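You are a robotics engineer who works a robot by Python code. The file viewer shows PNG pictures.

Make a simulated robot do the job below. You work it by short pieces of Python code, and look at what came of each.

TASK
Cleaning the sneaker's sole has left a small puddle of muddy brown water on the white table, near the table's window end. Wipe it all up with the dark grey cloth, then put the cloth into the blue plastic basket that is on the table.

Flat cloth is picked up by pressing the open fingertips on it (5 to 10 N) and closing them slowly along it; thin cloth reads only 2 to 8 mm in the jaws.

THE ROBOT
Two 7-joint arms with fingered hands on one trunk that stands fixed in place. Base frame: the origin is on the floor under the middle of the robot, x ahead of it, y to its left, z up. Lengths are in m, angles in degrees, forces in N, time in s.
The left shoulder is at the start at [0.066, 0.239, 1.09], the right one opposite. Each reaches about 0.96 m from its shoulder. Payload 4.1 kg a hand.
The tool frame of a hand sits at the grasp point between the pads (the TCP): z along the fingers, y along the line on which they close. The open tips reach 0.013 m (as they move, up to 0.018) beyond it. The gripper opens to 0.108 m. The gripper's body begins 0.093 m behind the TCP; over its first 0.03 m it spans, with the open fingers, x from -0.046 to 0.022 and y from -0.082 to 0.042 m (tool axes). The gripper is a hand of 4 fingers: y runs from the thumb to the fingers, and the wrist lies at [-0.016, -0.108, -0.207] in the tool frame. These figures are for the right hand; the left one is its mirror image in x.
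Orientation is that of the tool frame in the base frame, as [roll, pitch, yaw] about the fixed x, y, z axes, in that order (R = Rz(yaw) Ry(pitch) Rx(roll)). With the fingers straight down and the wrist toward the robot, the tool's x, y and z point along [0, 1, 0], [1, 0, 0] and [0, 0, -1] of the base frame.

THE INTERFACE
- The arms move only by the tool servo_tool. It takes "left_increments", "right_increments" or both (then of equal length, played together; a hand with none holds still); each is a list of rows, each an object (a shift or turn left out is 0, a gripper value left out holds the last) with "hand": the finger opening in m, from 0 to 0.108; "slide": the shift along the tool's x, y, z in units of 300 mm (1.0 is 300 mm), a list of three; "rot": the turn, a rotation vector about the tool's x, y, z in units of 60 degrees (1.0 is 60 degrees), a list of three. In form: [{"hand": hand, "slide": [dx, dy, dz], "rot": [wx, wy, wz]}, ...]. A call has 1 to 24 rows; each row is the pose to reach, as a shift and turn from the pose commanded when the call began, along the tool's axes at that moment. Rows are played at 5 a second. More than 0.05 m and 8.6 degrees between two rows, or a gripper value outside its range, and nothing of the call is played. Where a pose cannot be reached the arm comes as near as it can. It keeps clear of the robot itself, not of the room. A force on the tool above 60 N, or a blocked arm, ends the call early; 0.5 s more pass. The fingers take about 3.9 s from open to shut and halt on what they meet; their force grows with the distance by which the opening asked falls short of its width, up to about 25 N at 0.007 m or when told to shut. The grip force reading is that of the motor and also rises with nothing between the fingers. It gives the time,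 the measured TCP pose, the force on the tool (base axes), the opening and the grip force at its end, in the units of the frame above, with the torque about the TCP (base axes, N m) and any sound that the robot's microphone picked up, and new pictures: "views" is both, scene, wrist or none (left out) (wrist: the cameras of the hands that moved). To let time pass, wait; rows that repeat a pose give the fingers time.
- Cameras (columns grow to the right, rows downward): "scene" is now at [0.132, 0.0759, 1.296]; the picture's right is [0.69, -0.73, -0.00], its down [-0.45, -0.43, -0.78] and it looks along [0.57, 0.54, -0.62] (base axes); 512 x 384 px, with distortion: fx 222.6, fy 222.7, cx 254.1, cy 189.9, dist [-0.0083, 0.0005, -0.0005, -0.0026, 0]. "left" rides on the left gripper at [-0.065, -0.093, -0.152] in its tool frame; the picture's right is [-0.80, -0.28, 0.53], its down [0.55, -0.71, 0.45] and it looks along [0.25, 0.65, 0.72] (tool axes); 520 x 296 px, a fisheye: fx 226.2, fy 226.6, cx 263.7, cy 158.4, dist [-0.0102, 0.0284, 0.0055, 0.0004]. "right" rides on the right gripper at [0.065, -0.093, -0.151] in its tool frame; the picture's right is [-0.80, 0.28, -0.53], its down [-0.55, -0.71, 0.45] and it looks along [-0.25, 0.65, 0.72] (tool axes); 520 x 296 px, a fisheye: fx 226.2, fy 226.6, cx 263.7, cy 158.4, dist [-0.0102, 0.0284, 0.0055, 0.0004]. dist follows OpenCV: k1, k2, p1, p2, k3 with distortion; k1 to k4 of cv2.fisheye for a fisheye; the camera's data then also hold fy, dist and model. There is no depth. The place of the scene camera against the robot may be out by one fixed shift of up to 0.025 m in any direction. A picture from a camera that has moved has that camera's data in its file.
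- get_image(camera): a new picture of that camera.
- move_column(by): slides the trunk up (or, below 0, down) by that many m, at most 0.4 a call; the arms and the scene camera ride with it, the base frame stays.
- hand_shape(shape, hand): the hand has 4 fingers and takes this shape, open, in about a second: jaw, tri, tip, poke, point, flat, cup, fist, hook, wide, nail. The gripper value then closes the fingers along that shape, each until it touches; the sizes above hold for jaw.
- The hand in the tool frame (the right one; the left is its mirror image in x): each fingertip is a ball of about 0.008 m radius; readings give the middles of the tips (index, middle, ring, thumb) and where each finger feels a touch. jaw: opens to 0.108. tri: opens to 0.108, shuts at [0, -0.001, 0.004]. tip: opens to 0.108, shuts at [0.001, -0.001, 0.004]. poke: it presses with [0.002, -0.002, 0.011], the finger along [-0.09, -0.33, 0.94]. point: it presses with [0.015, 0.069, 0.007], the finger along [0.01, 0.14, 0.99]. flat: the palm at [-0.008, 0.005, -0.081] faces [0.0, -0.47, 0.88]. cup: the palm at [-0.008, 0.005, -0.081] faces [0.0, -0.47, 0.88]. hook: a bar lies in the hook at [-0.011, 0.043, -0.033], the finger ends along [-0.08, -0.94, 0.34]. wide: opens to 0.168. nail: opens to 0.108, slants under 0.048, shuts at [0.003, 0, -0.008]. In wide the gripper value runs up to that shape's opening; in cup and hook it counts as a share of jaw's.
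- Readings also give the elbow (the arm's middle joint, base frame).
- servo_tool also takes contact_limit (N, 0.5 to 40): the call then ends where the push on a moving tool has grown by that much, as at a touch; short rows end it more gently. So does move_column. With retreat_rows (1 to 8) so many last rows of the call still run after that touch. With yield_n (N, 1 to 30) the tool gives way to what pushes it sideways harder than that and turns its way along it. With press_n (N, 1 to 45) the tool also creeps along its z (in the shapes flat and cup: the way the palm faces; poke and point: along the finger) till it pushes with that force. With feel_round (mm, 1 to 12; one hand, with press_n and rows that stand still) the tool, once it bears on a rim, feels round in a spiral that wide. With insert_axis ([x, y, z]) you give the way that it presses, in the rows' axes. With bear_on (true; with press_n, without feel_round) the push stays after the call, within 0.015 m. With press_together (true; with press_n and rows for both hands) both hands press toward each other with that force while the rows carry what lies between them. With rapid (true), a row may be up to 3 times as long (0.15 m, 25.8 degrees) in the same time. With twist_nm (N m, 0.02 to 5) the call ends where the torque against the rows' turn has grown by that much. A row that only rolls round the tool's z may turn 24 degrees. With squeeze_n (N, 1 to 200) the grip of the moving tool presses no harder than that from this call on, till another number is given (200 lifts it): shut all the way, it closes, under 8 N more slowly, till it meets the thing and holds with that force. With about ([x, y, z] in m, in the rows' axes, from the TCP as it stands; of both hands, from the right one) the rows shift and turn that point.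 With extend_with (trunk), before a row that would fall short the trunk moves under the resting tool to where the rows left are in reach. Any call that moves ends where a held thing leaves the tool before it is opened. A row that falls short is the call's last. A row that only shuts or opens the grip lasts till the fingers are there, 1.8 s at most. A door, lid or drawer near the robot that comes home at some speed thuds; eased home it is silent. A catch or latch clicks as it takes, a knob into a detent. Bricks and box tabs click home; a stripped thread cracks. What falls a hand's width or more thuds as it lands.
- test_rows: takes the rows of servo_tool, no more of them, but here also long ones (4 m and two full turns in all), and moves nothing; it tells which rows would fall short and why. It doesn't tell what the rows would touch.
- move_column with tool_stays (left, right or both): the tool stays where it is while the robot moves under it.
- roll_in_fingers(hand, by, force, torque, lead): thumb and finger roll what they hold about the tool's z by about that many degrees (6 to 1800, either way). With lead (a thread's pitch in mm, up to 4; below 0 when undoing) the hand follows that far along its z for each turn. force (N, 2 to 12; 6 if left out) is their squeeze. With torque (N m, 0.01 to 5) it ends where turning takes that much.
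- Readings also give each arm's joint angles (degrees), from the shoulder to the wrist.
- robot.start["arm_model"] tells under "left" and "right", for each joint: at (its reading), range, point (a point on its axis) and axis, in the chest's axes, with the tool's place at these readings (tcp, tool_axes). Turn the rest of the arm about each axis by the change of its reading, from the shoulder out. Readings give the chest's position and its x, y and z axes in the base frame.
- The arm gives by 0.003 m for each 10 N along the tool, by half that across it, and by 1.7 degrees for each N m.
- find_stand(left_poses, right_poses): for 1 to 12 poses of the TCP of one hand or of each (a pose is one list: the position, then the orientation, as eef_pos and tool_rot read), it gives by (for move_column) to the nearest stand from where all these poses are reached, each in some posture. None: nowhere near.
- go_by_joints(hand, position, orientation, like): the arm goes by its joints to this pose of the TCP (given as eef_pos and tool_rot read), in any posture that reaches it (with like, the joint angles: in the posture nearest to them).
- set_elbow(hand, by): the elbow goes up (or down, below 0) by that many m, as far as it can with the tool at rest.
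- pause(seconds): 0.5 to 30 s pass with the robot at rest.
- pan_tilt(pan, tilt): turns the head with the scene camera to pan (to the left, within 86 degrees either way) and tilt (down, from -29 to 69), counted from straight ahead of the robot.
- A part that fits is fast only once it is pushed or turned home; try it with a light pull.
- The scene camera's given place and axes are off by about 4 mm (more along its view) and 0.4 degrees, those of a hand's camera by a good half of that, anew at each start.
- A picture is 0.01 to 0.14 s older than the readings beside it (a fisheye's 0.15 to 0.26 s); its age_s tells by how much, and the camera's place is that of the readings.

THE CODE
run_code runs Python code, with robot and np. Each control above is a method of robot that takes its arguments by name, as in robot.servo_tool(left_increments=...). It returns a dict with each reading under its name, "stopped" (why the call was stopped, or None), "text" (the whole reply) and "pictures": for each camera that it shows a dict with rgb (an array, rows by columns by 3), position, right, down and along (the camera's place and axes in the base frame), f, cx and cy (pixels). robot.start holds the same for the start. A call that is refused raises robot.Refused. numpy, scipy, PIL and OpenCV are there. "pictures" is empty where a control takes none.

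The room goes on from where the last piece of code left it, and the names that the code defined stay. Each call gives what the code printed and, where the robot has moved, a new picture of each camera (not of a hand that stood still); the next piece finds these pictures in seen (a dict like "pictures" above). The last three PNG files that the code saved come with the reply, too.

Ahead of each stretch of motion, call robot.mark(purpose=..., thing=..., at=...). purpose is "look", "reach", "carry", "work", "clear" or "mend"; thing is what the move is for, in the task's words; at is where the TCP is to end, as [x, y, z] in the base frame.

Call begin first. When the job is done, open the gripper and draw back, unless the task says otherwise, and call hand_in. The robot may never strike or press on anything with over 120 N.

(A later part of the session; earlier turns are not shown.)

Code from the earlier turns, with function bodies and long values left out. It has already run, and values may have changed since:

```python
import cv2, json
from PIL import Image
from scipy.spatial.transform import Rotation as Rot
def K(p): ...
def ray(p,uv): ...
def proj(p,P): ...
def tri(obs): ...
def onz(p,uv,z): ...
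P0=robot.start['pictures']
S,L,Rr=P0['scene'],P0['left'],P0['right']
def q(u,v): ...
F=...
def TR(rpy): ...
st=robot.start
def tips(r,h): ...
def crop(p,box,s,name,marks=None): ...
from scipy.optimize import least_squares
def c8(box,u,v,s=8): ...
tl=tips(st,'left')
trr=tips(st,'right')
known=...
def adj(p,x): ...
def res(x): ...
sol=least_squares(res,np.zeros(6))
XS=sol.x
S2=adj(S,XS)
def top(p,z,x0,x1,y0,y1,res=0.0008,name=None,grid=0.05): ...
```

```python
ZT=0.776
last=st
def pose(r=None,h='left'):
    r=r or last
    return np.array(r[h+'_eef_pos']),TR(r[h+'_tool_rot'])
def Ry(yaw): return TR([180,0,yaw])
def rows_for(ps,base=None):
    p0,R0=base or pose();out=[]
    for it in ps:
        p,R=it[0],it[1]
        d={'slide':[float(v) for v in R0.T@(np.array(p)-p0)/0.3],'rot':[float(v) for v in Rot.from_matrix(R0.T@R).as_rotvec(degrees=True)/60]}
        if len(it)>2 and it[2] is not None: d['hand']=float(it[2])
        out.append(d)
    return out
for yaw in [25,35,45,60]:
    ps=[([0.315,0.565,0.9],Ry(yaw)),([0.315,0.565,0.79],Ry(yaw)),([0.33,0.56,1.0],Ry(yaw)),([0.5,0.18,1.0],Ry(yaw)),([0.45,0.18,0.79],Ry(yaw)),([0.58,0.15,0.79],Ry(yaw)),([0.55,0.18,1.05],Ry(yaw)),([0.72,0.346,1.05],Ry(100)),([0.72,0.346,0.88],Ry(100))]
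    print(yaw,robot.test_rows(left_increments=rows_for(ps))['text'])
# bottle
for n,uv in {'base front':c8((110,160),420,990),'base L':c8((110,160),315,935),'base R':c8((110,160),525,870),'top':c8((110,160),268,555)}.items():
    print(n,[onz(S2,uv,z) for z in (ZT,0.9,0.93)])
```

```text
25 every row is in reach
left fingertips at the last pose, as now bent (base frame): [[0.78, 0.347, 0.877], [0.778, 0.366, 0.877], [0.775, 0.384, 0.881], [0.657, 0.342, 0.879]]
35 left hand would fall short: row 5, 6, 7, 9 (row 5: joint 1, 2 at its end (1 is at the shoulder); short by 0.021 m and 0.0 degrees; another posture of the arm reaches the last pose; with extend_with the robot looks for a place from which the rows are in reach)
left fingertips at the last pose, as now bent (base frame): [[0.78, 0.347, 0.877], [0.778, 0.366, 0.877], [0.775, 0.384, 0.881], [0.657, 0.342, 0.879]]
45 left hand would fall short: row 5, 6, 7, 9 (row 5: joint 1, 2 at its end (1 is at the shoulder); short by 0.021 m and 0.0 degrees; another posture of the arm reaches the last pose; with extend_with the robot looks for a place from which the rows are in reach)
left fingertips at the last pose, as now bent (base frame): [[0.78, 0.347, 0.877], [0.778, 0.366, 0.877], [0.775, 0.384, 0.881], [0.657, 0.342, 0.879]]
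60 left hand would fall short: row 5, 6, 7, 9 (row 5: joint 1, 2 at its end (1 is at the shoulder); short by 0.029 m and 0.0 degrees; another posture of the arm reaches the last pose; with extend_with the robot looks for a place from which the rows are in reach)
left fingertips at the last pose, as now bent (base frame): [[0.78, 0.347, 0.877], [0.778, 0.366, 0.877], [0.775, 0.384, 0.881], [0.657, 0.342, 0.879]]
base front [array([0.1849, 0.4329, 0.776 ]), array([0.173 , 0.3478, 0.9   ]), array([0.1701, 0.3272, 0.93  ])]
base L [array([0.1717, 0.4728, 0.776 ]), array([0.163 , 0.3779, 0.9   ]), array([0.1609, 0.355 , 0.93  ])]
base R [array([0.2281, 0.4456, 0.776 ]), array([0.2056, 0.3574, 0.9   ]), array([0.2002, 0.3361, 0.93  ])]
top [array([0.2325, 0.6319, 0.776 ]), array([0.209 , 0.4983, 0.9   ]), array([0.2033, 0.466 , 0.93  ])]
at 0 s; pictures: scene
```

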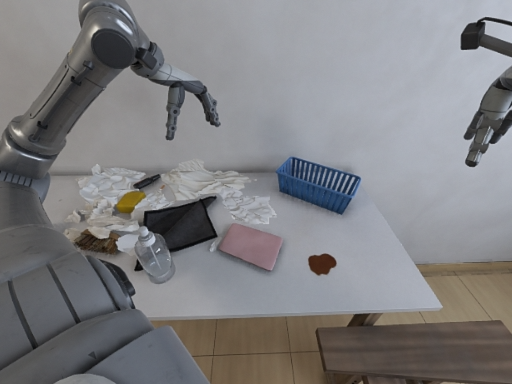

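```python
AM=st['arm_model']['left']
def fk(qd,chest=None,am=AM):
    cp=np.array(st['chest position'] if chest is None else chest);CA=np.array(st['chest axes']).T
    R=np.eye(3);t=np.zeros(3);pts=[]
    for i in range(7):
        a=np.array(am['axis'][i]);a/=np.linalg.norm(a);p=np.array(am['point'][i])
        pts.append(cp+CA@(R@p+t))
        Ri=Rot.from_rotvec(a*np.radians(qd[i]-am['at'][i])).as_matrix()
        t=t+R@(p-Ri@p);R=R@Ri
    return cp+CA@(R@np.array(am['tcp'])+t),CA@R@np.array(am['tool_axes']).T,np.array(pts)
print(fk(st['left_joint angles']))
lo,hi=np.array(AM['range']).T
def ik(p,R,q0,chest=None,w=1e-4):
    q0=np.clip(q0,lo+.01,hi-.01)
    def f(qq):
        a,b,_=fk(qq,chest);return np.r_[(a-p)*10,Rot.from_matrix(b@R.T).as_rotvec()*2,(qq-q0)*w]
    s=least_squares(f,q0,bounds=(lo,hi));return s.x,np.linalg.norm(s.fun[:6])
def sim(way,q0,chest=None,n=8):
    qq=np.array(q0,float);p,R,_=fk(qq,chest)
    for P,Q in way:
        rv=Rot.from_matrix(R.T@Q).as_rotvec()
        for s in np.linspace(0,1,n+1)[1:]:
            qq,e=ik(p+(np.array(P)-p)*s,R@Rot.from_rotvec(rv*s).as_matrix(),qq,chest)
        p,R=np.array(P),Q;pts=fk(qq,chest)[2]
        print(p,qq.round(0),'elbow',pts[3].round(2),'wr',pts[5].round(2),round(e,3))
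    return qq
for yaw,y2 in [(35,35),(35,60),(35,90)]:
    print(yaw,y2)
    sim([([0.315,0.565,0.9],Ry(yaw)),([0.315,0.565,0.79],Ry(yaw)),([0.33,0.56,1.0],Ry(yaw)),([0.5,0.18,1.0],Ry(y2)),([0.45,0.18,0.79],Ry(y2)),([0.58,0.15,0.79],Ry(y2)),([0.55,0.18,1.05],Ry(y2)),([0.72,0.346,1.05],Ry(100)),([0.72,0.346,0.88],Ry(100))],st['left_joint angles'])
```

```text
(array([0.4032, 0.5348, 1.0686]), array([[-0.0009,  1.    ,  0.0009],
       [ 1.    ,  0.0009,  0.0024],
       [ 0.0024,  0.0009, -1.    ]]), array([[0.0697, 0.1642, 1.0904],
       [0.0655, 0.2377, 1.0908],
       [0.0549, 0.3501, 1.0695],
       [0.0528, 0.6184, 1.0406],
       [0.1308, 0.5971, 1.1157],
       [0.2947, 0.5504, 1.2756],
       [0.3279, 0.5505, 1.2317]]))
35 35
[0.315 0.565 0.9  ] [ -17.   57.   55.  120.  106. -108.  -39.] elbow [0.   0.57 0.91] wr [0.27 0.66 1.11] 0.0
[0.315 0.565 0.79 ] [ -19.   47.   45.  119.   94. -104.  -51.] elbow [-0.02  0.53  0.86] wr [0.27 0.66 1.  ] 0.0
[0.33 0.56 1.  ] [ -12.   68.   59.  116.  116. -110.  -30.] elbow [0.03 0.6  0.98] wr [0.28 0.66 1.21] 0.0
[0.5  0.18 1.  ] [ 49.  61. -17. 138.  87. -87.  22.] elbow [0.32 0.53 1.02] wr [0.45 0.28 1.21] 0.0
[0.45 0.18 0.79] [  12.   28.  -12.  143.   51. -101.   -2.] elbow [0.19 0.41 0.77] wr [0.4  0.28 1.  ] 0.0
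[0.58 0.15 0.79] [ 28.  25. -16. 120.  50. -96.  -8.] elbow [0.28 0.37 0.8 ] wr [0.53 0.25 1.  ] 0.0
[0.55 0.18 1.05] [  54.   37.   -2.  126.   81. -115.   16.] elbow [0.4  0.41 0.96] wr [0.5  0.28 1.26] 0.0
[0.72  0.346 1.05 ] [  59.   44.  -14.   97.   41. -109.   38.] elbow [0.4  0.44 1.01] wr [0.61 0.34 1.26] 0.0
[0.72  0.346 0.88 ] [ 42.  41. -18. 100.  31. -94.  40.] elbow [0.34 0.45 0.9 ] wr [0.61 0.34 1.09] 0.0
35 60
[0.315 0.565 0.9  ] [ -17.   57.   55.  120.  106. -108.  -39.] elbow [0.   0.57 0.91] wr [0.27 0.66 1.11] 0.0
[0.315 0.565 0.79 ] [ -19.   47.   45.  119.   94. -104.  -51.] elbow [-0.02  0.53  0.86] wr [0.27 0.66 1.  ] 0.0
[0.33 0.56 1.  ] [ -12.   68.   59.  116.  116. -110.  -30.] elbow [0.03 0.6  0.98] wr [0.28 0.66 1.21] 0.0
[0.5  0.18 1.  ] [  46.   42.  -11.  144.   68. -115.   45.] elbow [0.36 0.45 0.93] wr [0.41 0.25 1.21] 0.0
[0.45 0.18 0.79] [  10.    5.  -11.  144.   18. -115.   -2.] elbow [0.17 0.26 0.72] wr [0.37 0.25 0.99] 0.047
[0.58 0.15 0.79] [  24.    5.   -9.  122.   18. -106.   -2.] elbow [0.26 0.25 0.75] wr [0.49 0.22 1.  ] 0.0
[0.55 0.18 1.05] [  55.   42.  -11.  132.   69. -115.   41.] elbow [0.39 0.43 0.98] wr [0.46 0.25 1.26] 0.0
[0.72  0.346 1.05 ] [  60.   48.  -19.   98.   45. -106.   42.] elbow [0.39 0.46 1.02] wr [0.61 0.34 1.26] 0.0
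[0.72  0.346 0.88 ] [ 42.  45. -22. 101.  35. -92.  44.] elbow [0.34 0.47 0.92] wr [0.61 0.34 1.09] 0.0
35 90
[0.315 0.565 0.9  ] [ -17.   57.   55.  120.  106. -108.  -39.] elbow [0.   0.57 0.91] wr [0.27 0.66 1.11] 0.0
[0.315 0.565 0.79 ] [ -19.   47.   45.  119.   94. -104.  -51.] elbow [-0.02  0.53  0.86] wr [0.27 0.66 1.  ] 0.0
[0.33 0.56 1.  ] [ -12.   68.   59.  116.  116. -110.  -30.] elbow [0.03 0.6  0.98] wr [0.28 0.66 1.21] 0.0
[0.5  0.18 1.  ] [-65. 139.  78. 141.  68. -67.  96.] elbow [0.26 0.5  1.28] wr [0.39 0.2  1.21] 0.0
[0.45 0.18 0.79] [-66. 147.  32. 144.  13. -47. 132.] elbow [0.3  0.48 1.26] wr [0.35 0.24 1.03] 0.427
[0.58 0.15 0.79] [-66. 147.  39. 129.  22. -32. 125.] elbow [0.3  0.48 1.27] wr [0.44 0.26 1.05] 0.915
[0.55 0.18 1.05] [-55. 142.  73. 130.  79. -63.  86.] elbow [0.26 0.48 1.31] wr [0.44 0.2  1.26] 0.0
[0.72  0.346 1.05 ] [-66. 146.  69.  92.  86. -55.  60.] elbow [0.29 0.47 1.28] wr [0.61 0.34 1.26] 0.0
[0.72  0.346 0.88 ] [-66. 147.  41. 103.  55. -27.  95.] elbow [0.3  0.48 1.27] wr [0.57 0.37 1.1 ] 0.35
at 0 s; pictures: none, as the robot has not moved
```

```python
for dz in [0.18,0.25,0.3]:
  ch=np.array(st['chest position'])+[0,0,dz]
  qq=np.array(st['left_joint angles'],float);p,R,_=fk(qq)
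  for s in np.linspace(0,1,11)[1:]: qq,e=ik(p,R,qq,np.array(st['chest position'])+[0,0,dz*s])
  for yaw,y2 in [(35,35),(35,60)]:
    print(dz,yaw,y2,qq.round(0))
    sim([([0.315,0.565,0.9],Ry(yaw)),([0.315,0.565,0.79],Ry(yaw)),([0.33,0.56,1.0],Ry(yaw)),([0.5,0.18,1.0],Ry(y2)),([0.45,0.18,0.79],Ry(y2)),([0.58,0.15,0.79],Ry(y2)),([0.55,0.18,1.05],Ry(y2)),([0.72,0.346,1.05],Ry(100)),([0.72,0.346,0.88],Ry(100))],qq,ch)
print(robot.find_stand(left_poses=[[0.315,0.565,0.79,180,0,35],[0.45,0.18,0.79,180,0,40],[0.58,0.15,0.79,180,0,40],[0.72,0.346,0.88,180,0,100]])['text'])
```

```text
0.18 35 35 [-19.  60.  36. 136.  66. -85.  21.]
[0.315 0.565 0.9  ] [-27.  52.  33. 114.  93. -86. -58.] elbow [-0.05  0.54  1.07] wr [0.27 0.66 1.11] 0.0
[0.315 0.565 0.79 ] [-23.  46.  23. 104.  85. -80. -69.] elbow [-0.04  0.52  1.03] wr [0.27 0.66 1.  ] 0.0
[0.33 0.56 1.  ] [-26.  59.  42. 119. 102. -90. -48.] elbow [-0.04  0.57  1.11] wr [0.28 0.66 1.21] 0.0
[0.5  0.18 1.  ] [ 23.  43. -19. 137.  60. -89.   6.] elbow [0.24 0.48 1.02] wr [0.45 0.28 1.21] 0.0
[0.45 0.18 0.79] [  2.  36. -31. 125.  39. -67. -11.] elbow [0.11 0.45 0.95] wr [0.4  0.28 1.  ] 0.0
[0.58 0.15 0.79] [ 20.  30. -32. 104.  45. -67. -14.] elbow [0.23 0.4  0.96] wr [0.53 0.25 1.  ] 0.0
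[0.55 0.18 1.05] [ 33.  42. -17. 130.  66. -92.   6.] elbow [0.3  0.46 1.05] wr [0.5  0.28 1.26] 0.0
[0.72  0.346 1.05 ] [ 41.  40. -18. 100.  30. -94.  39.] elbow [0.34 0.44 1.08] wr [0.61 0.34 1.26] 0.0
[0.72  0.346 0.88 ] [ 30.  34. -23.  90.  21. -74.  39.] elbow [0.29 0.42 1.01] wr [0.61 0.34 1.09] 0.0
0.18 35 60 [-19.  60.  36. 136.  66. -85.  21.]
[0.315 0.565 0.9  ] [-27.  52.  33. 114.  93. -86. -58.] elbow [-0.05  0.54  1.07] wr [0.27 0.66 1.11] 0.0
[0.315 0.565 0.79 ] [-23.  46.  23. 104.  85. -80. -69.] elbow [-0.04  0.52  1.03] wr [0.27 0.66 1.  ] 0.0
[0.33 0.56 1.  ] [-26.  59.  42. 119. 102. -90. -48.] elbow [-0.04  0.57  1.11] wr [0.28 0.66 1.21] 0.0
[0.5  0.18 1.  ] [  19.   14.  -11.  140.   27. -114.    8.] elbow [0.23 0.32 0.93] wr [0.41 0.25 1.21] 0.0
[0.45 0.18 0.79] [ -7.  13. -20. 126.  14. -77.  -5.] elbow [0.05 0.31 0.89] wr [0.36 0.25 1.  ] 0.0
[0.58 0.15 0.79] [ 11.  10. -19. 106.  17. -75.  -4.] elbow [0.18 0.29 0.9 ] wr [0.49 0.22 1.  ] 0.0
[0.55 0.18 1.05] [  30.   18.   -9.  133.   35. -115.   13.] elbow [0.3  0.33 0.97] wr [0.46 0.25 1.26] 0.0
[0.72  0.346 1.05 ] [  41.   26.   -4.   98.   17. -100.   24.] elbow [0.35 0.37 1.04] wr [0.61 0.34 1.26] 0.0
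[0.72  0.346 0.88 ] [ 29.  21.  -8.  88.  11. -78.  25.] elbow [0.29 0.35 0.97] wr [0.61 0.34 1.09] 0.0
0.25 35 35 [-21.  54.  28. 134.  57. -79.  16.]
[0.315 0.565 0.9  ] [-27.  52.  24. 108.  91. -77. -65.] elbow [-0.05  0.54  1.14] wr [0.27 0.66 1.11] 0.0
[0.315 0.565 0.79 ] [-21.  46.  15.  94.  85. -72. -76.] elbow [-0.03  0.51  1.09] wr [0.27 0.66 1.  ] 0.0
[0.33 0.56 1.  ] [-28.  58.  33. 116.  97. -82. -55.] elbow [-0.05  0.56  1.17] wr [0.28 0.66 1.21] 0.0
[0.5  0.18 1.  ] [ 16.  37. -21. 132.  51. -86.  -3.] elbow [0.2  0.45 1.05] wr [0.45 0.28 1.21] 0.0
[0.45 0.18 0.79] [ -1.  30. -30. 115.  38. -61. -20.] elbow [0.09 0.42 1.  ] wr [0.4  0.28 1.  ] 0.0
[0.58 0.15 0.79] [ 17.  24. -31.  94.  43. -61. -23.] elbow [0.21 0.37 1.01] wr [0.53 0.25 1.  ] 0.0
[0.55 0.18 1.05] [ 25.  37. -18. 127.  57. -90.  -2.] elbow [0.26 0.44 1.08] wr [0.5  0.28 1.26] 0.0
[0.72  0.346 1.05 ] [ 35.  32. -14.  97.  22. -88.  34.] elbow [0.32 0.41 1.1 ] wr [0.61 0.34 1.26] 0.0
[0.72  0.346 0.88 ] [ 27.  27. -19.  81.  14. -66.  34.] elbow [0.28 0.39 1.05] wr [0.61 0.34 1.09] 0.0
0.25 35 60 [-21.  54.  28. 134.  57. -79.  16.]
[0.315 0.565 0.9  ] [-27.  52.  24. 108.  91. -77. -65.] elbow [-0.05  0.54  1.14] wr [0.27 0.66 1.11] 0.0
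[0.315 0.565 0.79 ] [-21.  46.  15.  94.  85. -72. -76.] elbow [-0.03  0.51  1.09] wr [0.27 0.66 1.  ] 0.0
[0.33 0.56 1.  ] [-28.  58.  33. 116.  97. -82. -55.] elbow [-0.05  0.56  1.17] wr [0.28 0.66 1.21] 0.0
[0.5  0.18 1.  ] [ 12.  29. -23. 136.  28. -92.  17.] elbow [0.18 0.41 1.01] wr [0.41 0.25 1.21] 0.0
[0.45 0.18 0.79] [ -6.  24. -32. 115.  13. -60.   7.] elbow [0.05 0.38 0.98] wr [0.36 0.25 1.  ] 0.0
[0.58 0.15 0.79] [ 12.  19. -31.  97.  19. -59.   6.] elbow [0.18 0.35 0.99] wr [0.49 0.22 1.  ] 0.0
[0.55 0.18 1.05] [ 22.  29. -20. 131.  34. -97.  18.] elbow [0.25 0.4  1.04] wr [0.46 0.25 1.26] 0.0
[0.72  0.346 1.05 ] [ 35.  30. -12.  96.  20. -89.  31.] elbow [0.32 0.4  1.09] wr [0.61 0.34 1.26] 0.0
[0.72  0.346 0.88 ] [ 26.  25. -17.  81.  13. -67.  32.] elbow [0.28 0.38 1.04] wr [0.61 0.34 1.09] 0.0
0.3 35 35 [-22.  50.  23. 131.  51. -74.  13.]
[0.315 0.565 0.9  ] [-25.  51.  18. 103.  89. -72. -70.] elbow [-0.05  0.54  1.18] wr [0.27 0.66 1.11] 0.0
[0.315 0.565 0.79 ] [-18.  45.  10.  86.  86. -68. -82.] elbow [-0.01  0.51  1.13] wr [0.27 0.66 1.  ] 0.0
[0.33 0.56 1.  ] [-28.  57.  26. 112.  95. -77. -59.] elbow [-0.05  0.56  1.22] wr [0.28 0.66 1.21] 0.0
[0.5  0.18 1.  ] [ 11.  33. -22. 128.  47. -82.  -9.] elbow [0.18 0.43 1.08] wr [0.45 0.28 1.21] 0.0
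[0.45 0.18 0.79] [ -2.  27. -30. 106.  38. -57. -27.] elbow [0.08 0.4  1.04] wr [0.4  0.28 1.  ] 0.0
[0.58 0.15 0.79] [ 16.  21. -30.  86.  43. -56. -29.] elbow [0.21 0.35 1.05] wr [0.53 0.25 1.  ] 0.0
[0.55 0.18 1.05] [ 21.  33. -19. 123.  52. -86.  -7.] elbow [0.24 0.43 1.1 ] wr [0.5  0.28 1.26] 0.0
[0.72  0.346 1.05 ] [ 31.  27. -12.  93.  17. -84.  30.] elbow [0.3  0.39 1.12] wr [0.61 0.34 1.26] 0.0
[0.72  0.346 0.88 ] [ 26.  22. -16.  73.  10. -59.  30.] elbow [0.27 0.36 1.08] wr [0.61 0.34 1.09] 0.0
0.3 35 60 [-22.  50.  23. 131.  51. -74.  13.]
[0.315 0.565 0.9  ] [-25.  51.  18. 103.  89. -72. -70.] elbow [-0.05  0.54  1.18] wr [0.27 0.66 1.11] 0.0
[0.315 0.565 0.79 ] [-18.  45.  10.  86.  86. -68. -82.] elbow [-0.01  0.51  1.13] wr [0.27 0.66 1.  ] 0.0
[0.33 0.56 1.  ] [-28.  57.  26. 112.  95. -77. -59.] elbow [-0.05  0.56  1.22] wr [0.28 0.66 1.21] 0.0
[0.5  0.18 1.  ] [  7.  24. -23. 130.  23. -87.  10.] elbow [0.15 0.38 1.04] wr [0.41 0.25 1.21] 0.0
[0.45 0.18 0.79] [ -8.  19. -29. 107.  13. -54.  -0.] elbow [0.04 0.35 1.02] wr [0.36 0.25 1.  ] 0.0
[0.58 0.15 0.79] [ 10.  15. -28.  88.  18. -53.  -0.] elbow [0.17 0.32 1.03] wr [0.49 0.22 1.  ] 0.0
[0.55 0.18 1.05] [ 17.  23. -19. 127.  28. -93.  11.] elbow [0.22 0.37 1.06] wr [0.46 0.25 1.26] 0.0
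[0.72  0.346 1.05 ] [ 31.  25.  -9.  92.  14. -84.  27.] elbow [0.3  0.37 1.11] wr [0.61 0.34 1.26] 0.0
[0.72  0.346 0.88 ] [ 26.  20. -13.  73.   9. -60.  27.] elbow [0.27 0.35 1.08] wr [0.61 0.34 1.09] 0.0
by: 0.0
at 0 s; pictures: scene
```

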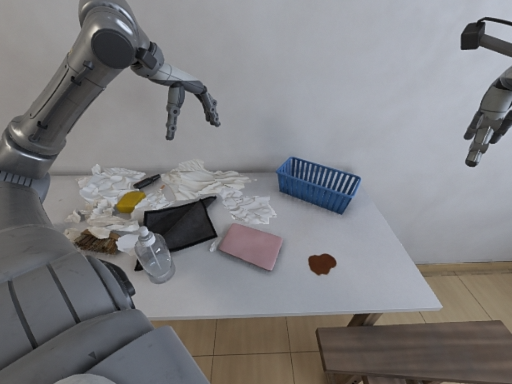

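```python
def show(r):
    global last;last=r
    print('stopped:',r['stopped'])
    for k in r:
        if k.startswith('left') or k in('time_s','chest position') or 'sound' in k or 'mean' in k: print(' ',k,r[k])
robot.mark(purpose='reach',thing='dark grey cloth',at=[0.315,0.565,0.79])
r=robot.move_column(by=0.28,tool_stays='left');last=r;print(r['text'])
yaw=35
ps=[([0.315,0.565,0.9],Ry(yaw)),([0.315,0.565,0.79],Ry(yaw)),([0.33,0.56,1.0],Ry(yaw)),([0.5,0.18,1.0],Ry(50)),([0.45,0.18,0.79],Ry(50)),([0.58,0.15,0.79],Ry(50)),([0.55,0.18,1.05],Ry(50)),([0.72,0.346,1.05],Ry(100)),([0.72,0.346,0.88],Ry(100))]
print(robot.test_rows(left_increments=rows_for(ps))['text'])
```

```text
time_s: 4.5
left_eef_pos: [0.4059, 0.5383, 1.0649]
left_tool_rot: [-179.8, 0.1, 90.1]
left_force: [0.1, 0.1, 0.9]
left_wrist_torque: [0.0, -0.01, 0.02]
left_opening: 0.1077
left_grip_force: 0.0
left_shape: jaw
left_fingertips: [[-0.009, 0.0613, 0.0044], [0.0104, 0.0619, 0.0039], [0.0282, 0.0618, 0.0007], [0.0077, -0.0608, 0.0018]]
left_joint angles: [-22.0, 51.8, 24.8, 132.2, 53.5, -75.8, 14.8]
left_elbow: [-0.026, 0.5462, 1.1547]
right_eef_pos: [0.6612, 0.0471, 1.3789]
right_tool_rot: [-179.9, 0.1, 90.2]
right_force: [-0.1, -0.8, -0.2]
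right_wrist_torque: [0.01, 0.0, 0.0]
right_opening: 0.1079
right_grip_force: 0.1
right_shape: jaw
right_fingertips: [[0.009, 0.0605, 0.0039], [-0.0094, 0.0616, 0.0038], [-0.0272, 0.0617, 0.0002], [-0.0072, -0.0605, 0.0022]]
right_joint angles: [106.1, 35.1, -67.2, 76.6, -106.1, 88.4, -116.5]
right_elbow: [0.446, -0.2833, 1.5327]
trunk travel left (down, up): [-0.876, 0.064]
chest position: [0.0047, 0.002, 1.3681]
chest axes: [[1.0, 0.0, -0.003], [0.0, 1.0, -0.0019], [0.003, 0.0019, 1.0]]
head pan, tilt: [43.2, 38.2]
every row is in reach
left fingertips at the last pose, as now bent (base frame): [[0.782, 0.347, 0.879], [0.78, 0.365, 0.879], [0.777, 0.383, 0.883], [0.659, 0.341, 0.88]]
at 5 s; pictures: scene, right
```

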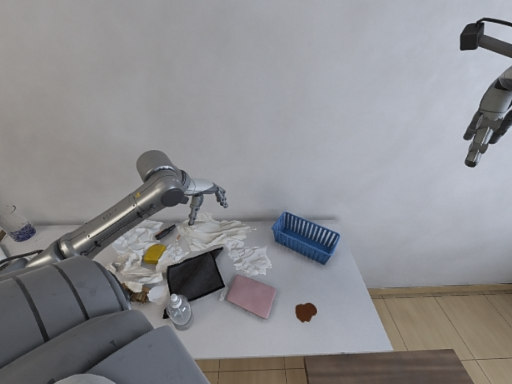

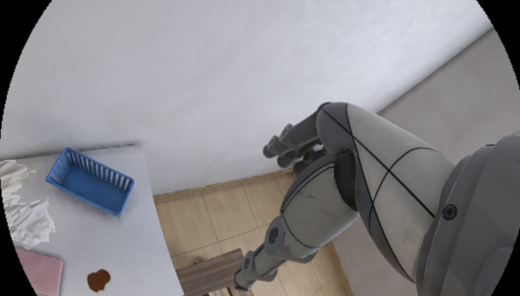

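```python
S3=adj(seen['scene'],XS);R1=seen['right']
_=top(S3,ZT,0.05,0.75,0.0,0.85,name='a.png')
crop(S3,(140,230,260,340),8,'b.png',proj(S3,[[0.2,0.465,ZT],[0.203,0.466,0.93],[0.315,0.565,ZT]]))
```

```text
at 5 s; pictures: a.png, b.png
```

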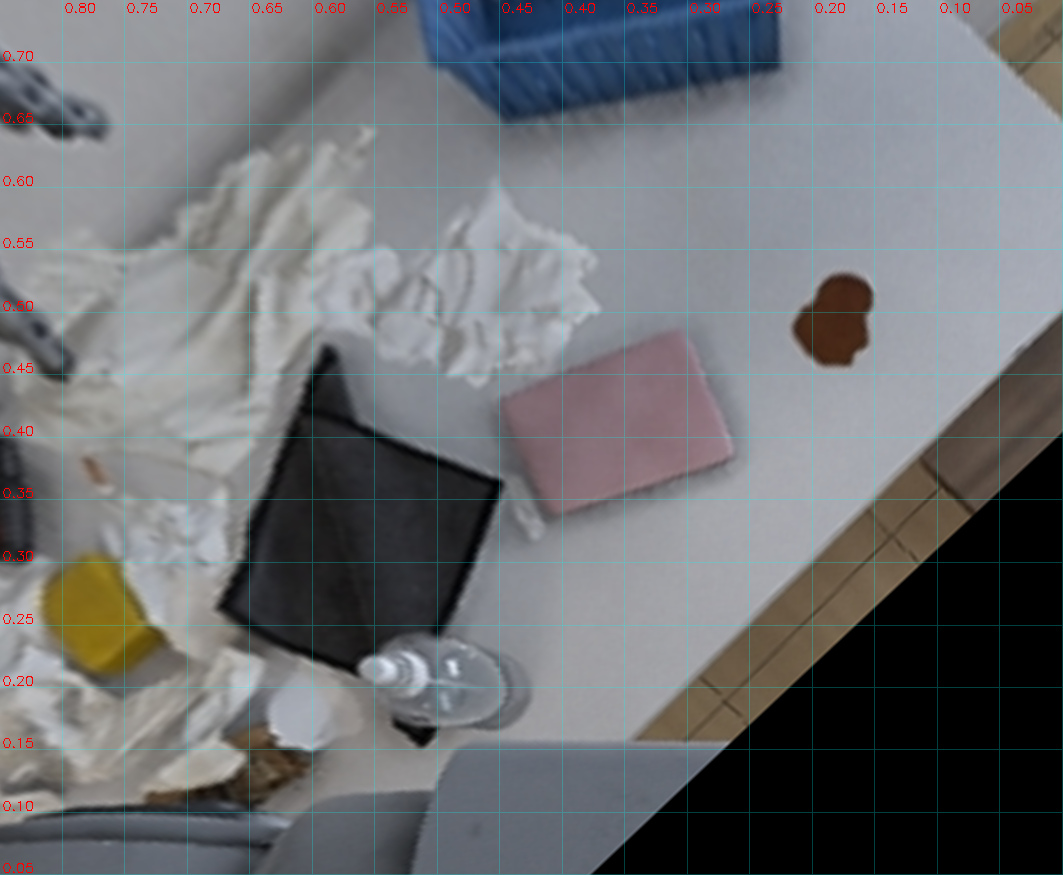

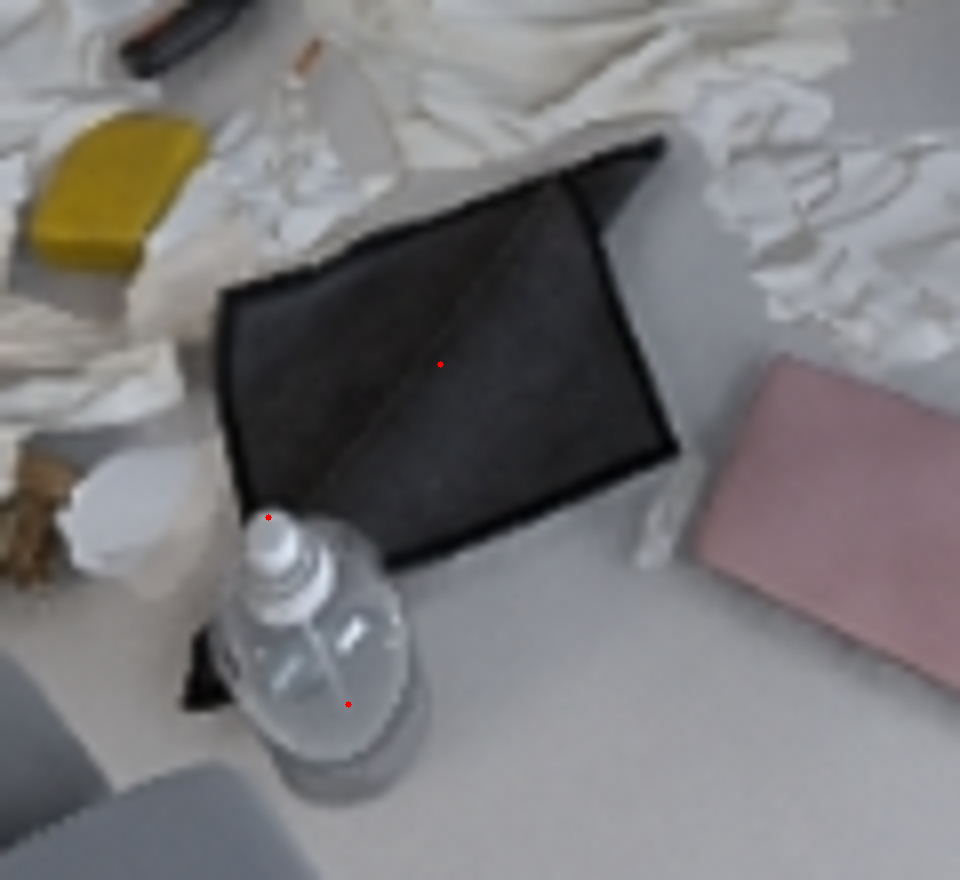

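```python
from scipy.interpolate import CubicSpline, PchipInterpolator
def path(way,R1,step=0.04,dang=7.5,hand=None,base=None,n=None,ease=True):
    p0,R0=base or pose();W=np.array([p0]+[np.array(w,float) for w in way])
    s=np.r_[0,np.cumsum(np.linalg.norm(np.diff(W,axis=0),axis=1)+1e-6)]
    cs=PchipInterpolator(s,W);t=np.linspace(0,s[-1],400);PP=cs(t);arc=np.r_[0,np.cumsum(np.linalg.norm(np.diff(PP,axis=0),axis=1))]
    rv=Rot.from_matrix(R0.T@R1).as_rotvec()
    n=n or int(np.ceil(max(arc[-1]/step,np.degrees(np.linalg.norm(rv))/dang)))+(2 if ease else 0)
    w=np.ones(n)
    if ease and n>=4: w[[0,-1]]=.35;w[[1,-2]]=.75
    u=np.cumsum(w)/w.sum()
    return [(cs(np.interp(x*arc[-1],arc,t)),R0@Rot.from_rotvec(rv*x).as_matrix(),hand) for x in u]
def go(ps,base=None,**kw):
    r=robot.servo_tool(left_increments=rows_for(ps,base),**kw);show(r);return r
robot.mark(purpose='reach',thing='dark grey cloth',at=[0.315,0.565,0.79])
r=go(path([[0.325,0.562,0.92],[0.313,0.565,0.825]],Ry(33)))
```

```text
stopped: None
  time_s 7.7
  left_eef_pos [0.3141, 0.5657, 0.8278]
  left_tool_rot [180.0, -0.1, 32.9]
  left_force [0.0, 0.2, 1.5]
  left_wrist_torque [-0.02, 0.04, -0.02]
  left_opening 0.1077
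  left_grip_force 0.0
  left_shape jaw
  left_fingertips [[-0.009, 0.0613, 0.0044], [0.0104, 0.0619, 0.0039], [0.0282, 0.0618, 0.0007], [0.0077, -0.0608, 0.0018]]
  left_joint angles [-23.0, 50.2, 11.8, 96.2, 89.1, -68.7, -76.4]
  left_elbow [-0.0329, 0.532, 1.144]
  left joints allow a turn about the tool's z of [220.0, -320.0]
  chest position [0.0036, 0.0033, 1.3696]
at 8 s; pictures: scene, left
```

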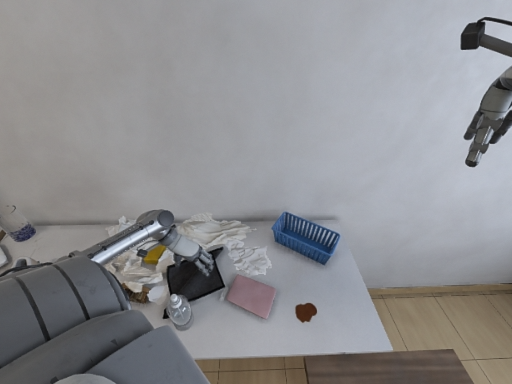

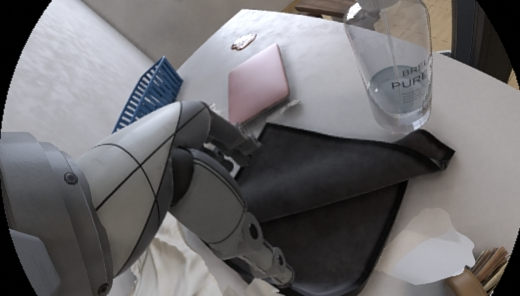

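```python
L1=seen['left'];T=tips(last,'left');T[:,2]=ZT+0.005
Lg=dict(L1);Lg['rgb']=(255*(L1['rgb']/255)**0.6).astype(np.uint8)
crop(Lg,(180,0,520,296),4,'a.png',proj(L1,T))
_=top(Lg,ZT+0.004,0.1,0.55,0.35,0.8,res=0.0005,name='b.png')
print(T)
```

```text
[[0.3398 0.5093 0.781 ]
 [0.3565 0.5194 0.781 ]
 [0.3713 0.5291 0.781 ]
 [0.2875 0.6209 0.781 ]]
at 8 s; pictures: a.png, b.png
```

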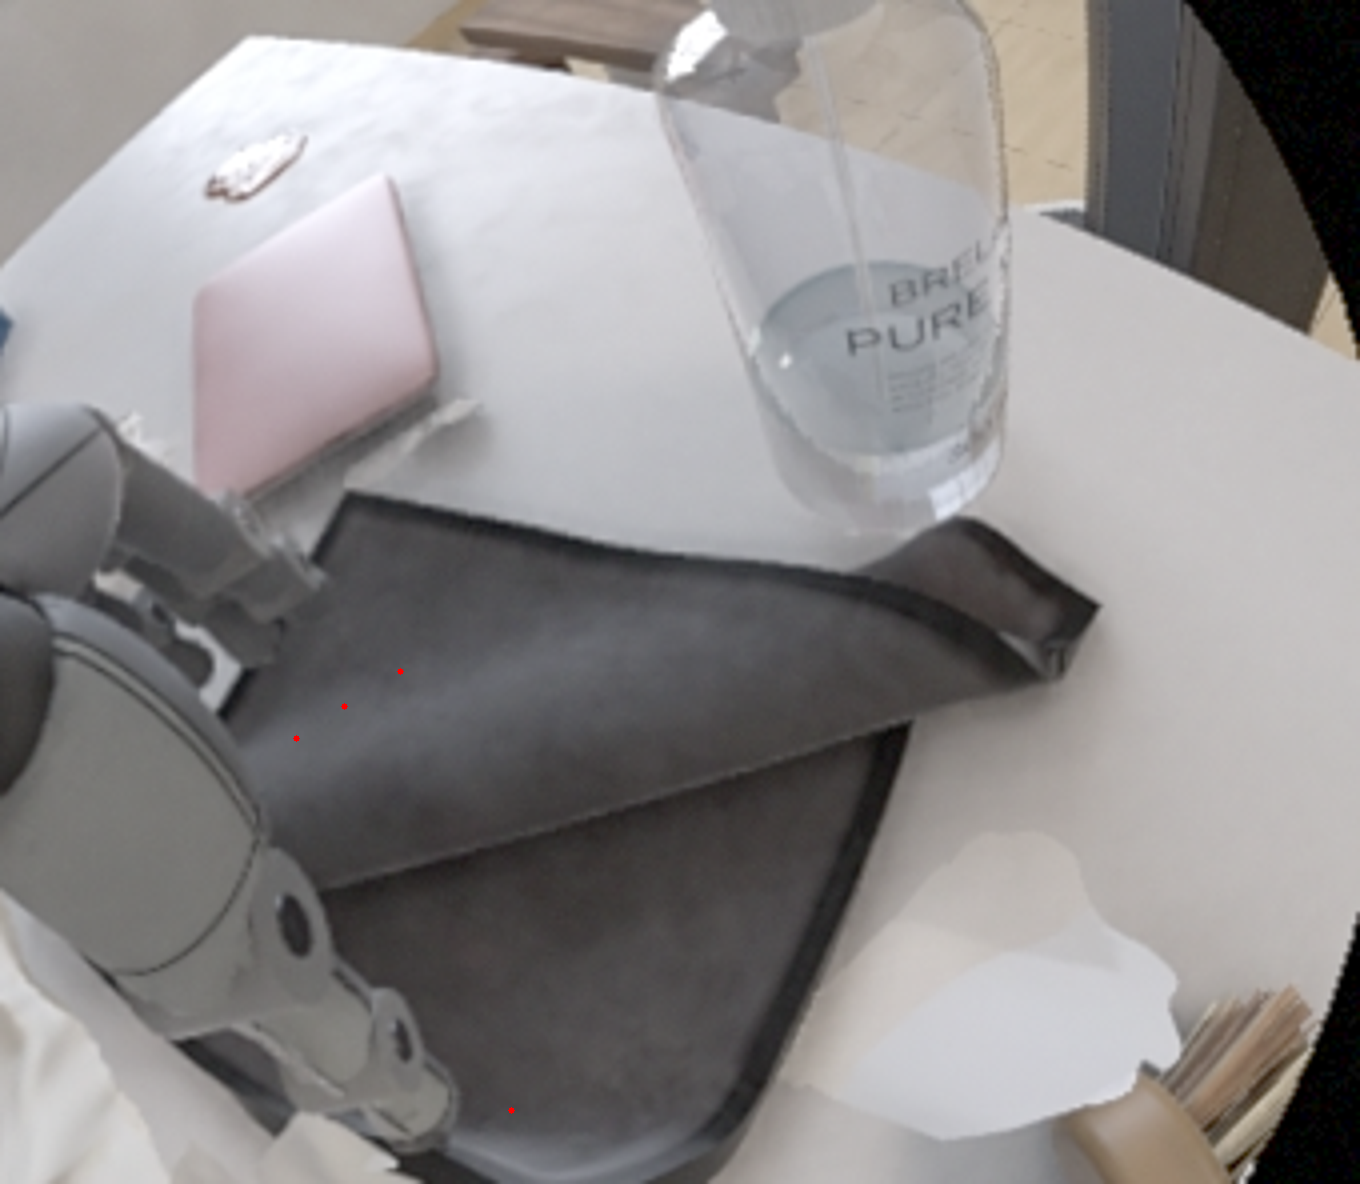

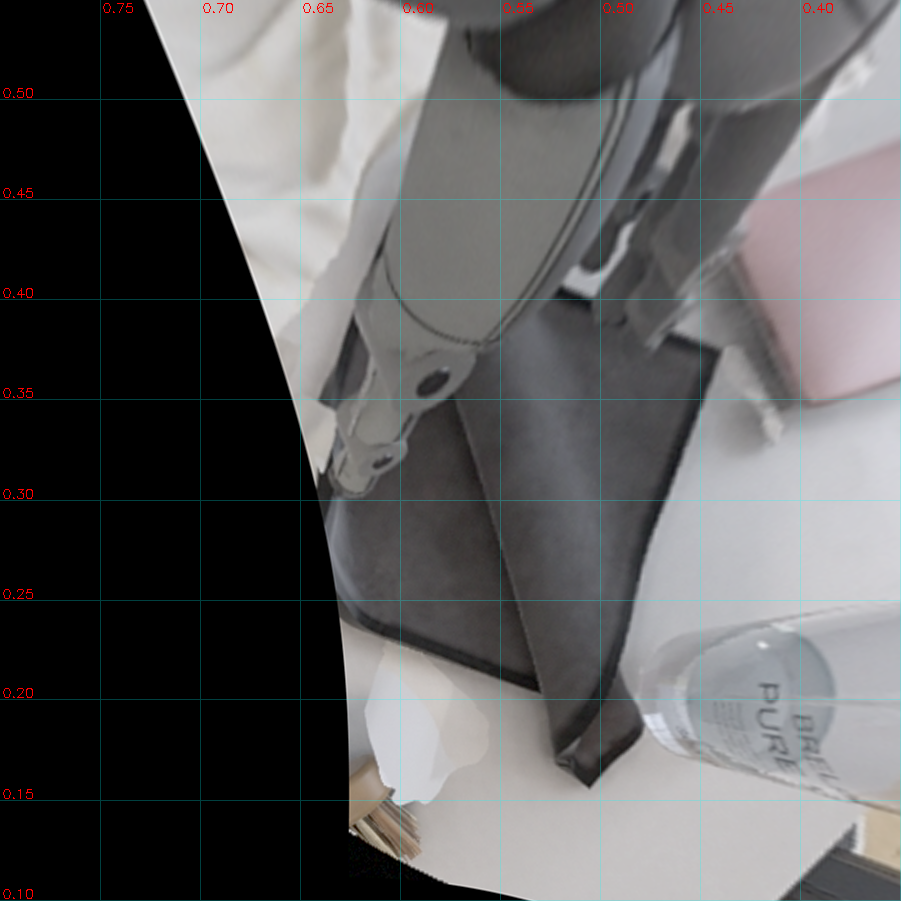

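```python
robot.mark(purpose='reach',thing='dark grey cloth',at=[0.315,0.557,0.79])
Rg=Ry(33)
r=go([([0.315,0.559,0.815],Rg),([0.315,0.557,0.802],Rg),([0.315,0.557,0.795],Rg),([0.315,0.557,0.79],Rg),([0.315,0.557,0.786],Rg),([0.315,0.557,0.782],Rg),([0.315,0.557,0.779],Rg)],contact_limit=5)
print(r['text'])
```

```text
stopped: stopped in row 5 (left hand): the force on the tool changed by as much as was asked; the commanded pose now lies on the row's line, as far along as the tool got
  time_s 10.0
  left_eef_pos [0.3161, 0.5563, 0.7929]
  left_tool_rot [179.7, -0.1, 33.0]
  left_force [-0.3, 0.1, 1.8]
  left_wrist_torque [-0.07, -0.1, -0.04]
  left_opening 0.1082
  left_grip_force 0.2
  left_shape jaw
  left_fingertips [[-0.009, 0.0613, 0.0044], [0.0092, 0.062, 0.0031], [0.0282, 0.0618, 0.0007], [0.0077, -0.0608, 0.0018]]
  left_joint angles [-20.9, 47.8, 9.0, 92.3, 87.5, -67.1, -79.2]
  left_elbow [-0.027, 0.5253, 1.1276]
  left joints allow a turn about the tool's z of [230.0, -140.0]
  chest position [0.0039, 0.0034, 1.3695]
time_s: 10.0
left_eef_pos: [0.3161, 0.5563, 0.7929]
left_tool_rot: [179.7, -0.1, 33.0]
left_force: [-0.3, 0.1, 1.8]
left_wrist_torque: [-0.07, -0.1, -0.04]
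left_opening: 0.1082
left_grip_force: 0.2
left_shape: jaw
left_fingertips: [[-0.009, 0.0613, 0.0044], [0.0092, 0.062, 0.0031], [0.0282, 0.0618, 0.0007], [0.0077, -0.0608, 0.0018]]
left_joint angles: [-20.9, 47.8, 9.0, 92.3, 87.5, -67.1, -79.2]
left_elbow: [-0.027, 0.5253, 1.1276]
right_eef_pos: [0.6622, 0.0456, 1.3796]
right_tool_rot: [-179.9, 0.1, 90.2]
right_force: [0.7, -1.0, 0.3]
right_wrist_torque: [0.01, -0.02, -0.04]
right_opening: 0.1079
right_grip_force: 0.0
right_shape: jaw
right_fingertips: [[0.009, 0.0605, 0.0039], [-0.0094, 0.0616, 0.0038], [-0.0272, 0.0617, 0.0002], [-0.0072, -0.0605, 0.0022]]
right_joint angles: [106.1, 35.2, -67.2, 76.6, -106.1, 88.4, -116.6]
right_elbow: [0.4477, -0.2854, 1.5343]
left joints allow a turn about the tool's z of: [230.0, -140.0]
trunk travel left (down, up): [-0.876, 0.064]
chest position: [0.0039, 0.0034, 1.3695]
chest axes: [[1.0, 0.0, -0.0031], [0.0, 1.0, -0.0021], [0.0031, 0.0021, 1.0]]
head pan, tilt: [43.2, 38.2]
stopped in row 5 (left hand): the force on the tool changed by as much as was asked; the commanded pose now lies on the row's line, as far along as the tool got
at 10 s; pictures: scene, left
```

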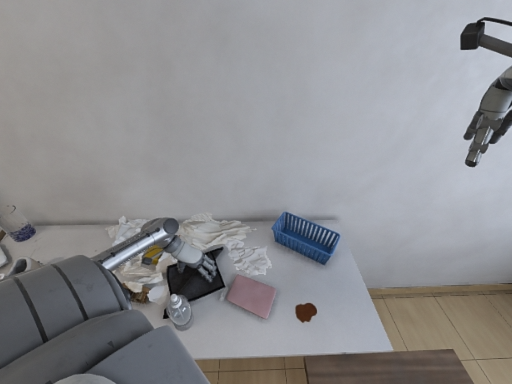

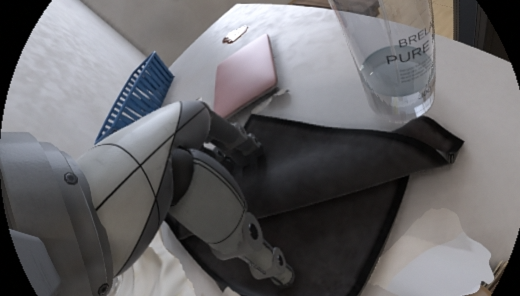

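```python
robot.mark(purpose='reach',thing='dark grey cloth',at=[0.316,0.556,0.791])
rows=[{'hand':0.108,'rot':[-1.2/60,0,0]}]*3+[{'hand':float(h),'rot':[-1.2/60,0,0]} for h in np.linspace(0.108,0,21)[1:]]+[{'hand':0.0,'rot':[-1.2/60,0,0]}]
r=robot.servo_tool(left_increments=rows,press_n=7);show(r);print(r['text'][-600:])
```

```text
stopped: None
  time_s 19.7
  left_eef_pos [0.3162, 0.5573, 0.7918]
  left_tool_rot [178.5, -0.3, 33.1]
  left_force [1.5, -0.4, 7.2]
  left_mean force [0.1, -0.29, 6.45]
  left_wrist_torque [-0.12, -0.06, 0.03]
  left_opening 0.0147
  left_grip_force 25.2
  left_shape jaw
  left_fingertips [[-0.0082, 0.0146, 0.0034], [0.0106, 0.0142, 0.0022], [0.0276, 0.0128, 0.001], [-0.0027, -0.0057, 0.0019]]
  left_joint angles [-20.6, 47.4, 9.5, 91.1, 89.0, -67.4, -80.9]
  left_elbow [-0.0223, 0.5213, 1.1298]
  right_mean force [0.06, 0.03, -0.04]
  left joints allow a turn about the tool's z of [240.0, -140.0]
  chest position [0.0036, 0.0012, 1.3681]
-0.04]
right_wrist_torque: [0.01, -0.04, -0.01]
right_opening: 0.1079
right_grip_force: 0.0
right_shape: jaw
right_fingertips: [[0.009, 0.0605, 0.0039], [-0.0094, 0.0616, 0.0038], [-0.0272, 0.0617, 0.0002], [-0.0072, -0.0605, 0.0022]]
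right_joint angles: [106.2, 35.1, -67.2, 76.6, -106.1, 88.4, -116.6]
right_elbow: [0.4477, -0.2854, 1.5343]
left joints allow a turn about the tool's z of: [240.0, -140.0]
trunk travel left (down, up): [-0.876, 0.064]
chest position: [0.0036, 0.0012, 1.3681]
chest axes: [[1.0, 0.0, -0.0027], [0.0, 1.0, -0.0014], [0.0027, 0.0014, 1.0]]
head pan, tilt: [43.2, 38.2]
at 20 s; pictures: scene, left
```

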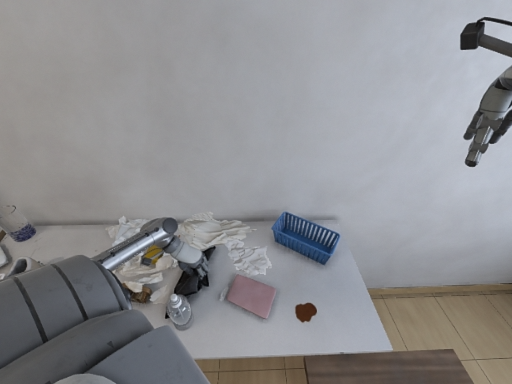

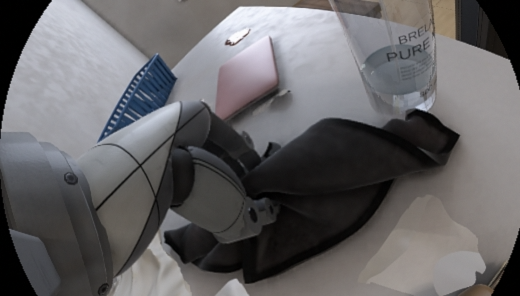

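```python
robot.mark(purpose='carry',thing='dark grey cloth',at=[0.345,0.55,1.02])
r=go(path([[0.319,0.566,0.86],[0.328,0.566,0.95],[0.345,0.55,1.02]],Ry(35),step=0.025))
```

```text
stopped: None
  time_s 22.6
  left_eef_pos [0.3456, 0.5487, 1.0181]
  left_tool_rot [180.0, 0.2, 34.8]
  left_force [0.2, 0.3, -0.9]
  left_wrist_torque [-0.05, -0.03, 0.05]
  left_opening 0.0116
  left_grip_force 25.1
  left_shape jaw
  left_fingertips [[-0.0097, 0.0142, 0.0028], [0.0093, 0.0146, 0.0046], [0.0274, 0.0105, 0.0015], [-0.0027, -0.0057, 0.0019]]
  left_joint angles [-29.3, 62.3, 28.0, 116.2, 98.3, -74.9, -53.8]
  left_elbow [-0.045, 0.5792, 1.2252]
  left joints allow a turn about the tool's z of [160.0, -130.0]
  chest position [0.004, 0.003, 1.3705]
at 23 s; pictures: scene, left
```

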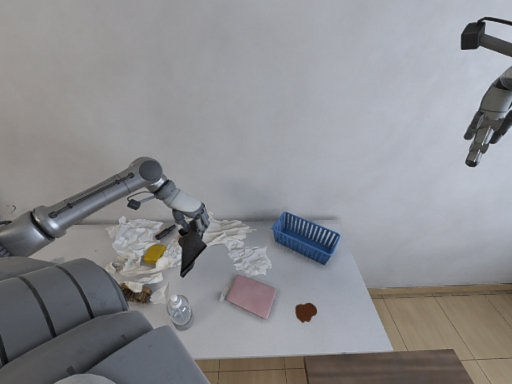

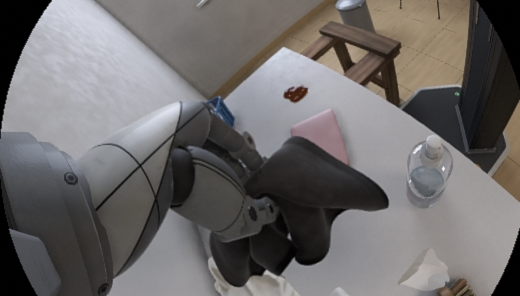

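```python
def gam(p,g=0.6):
    p=dict(p);p['rgb']=(255*(p['rgb']/255)**g).astype(np.uint8);return p
S4=adj(seen['scene'],XS);L2=seen['left']
crop(gam(S4),(150,180,250,300),8,'a.png',proj(S4,tips(last,'left')))
crop(gam(L2),(180,80,420,296),5,'b.png',proj(L2,tips(last,'left')))
```

```text
at 23 s; pictures: a.png, b.png
```

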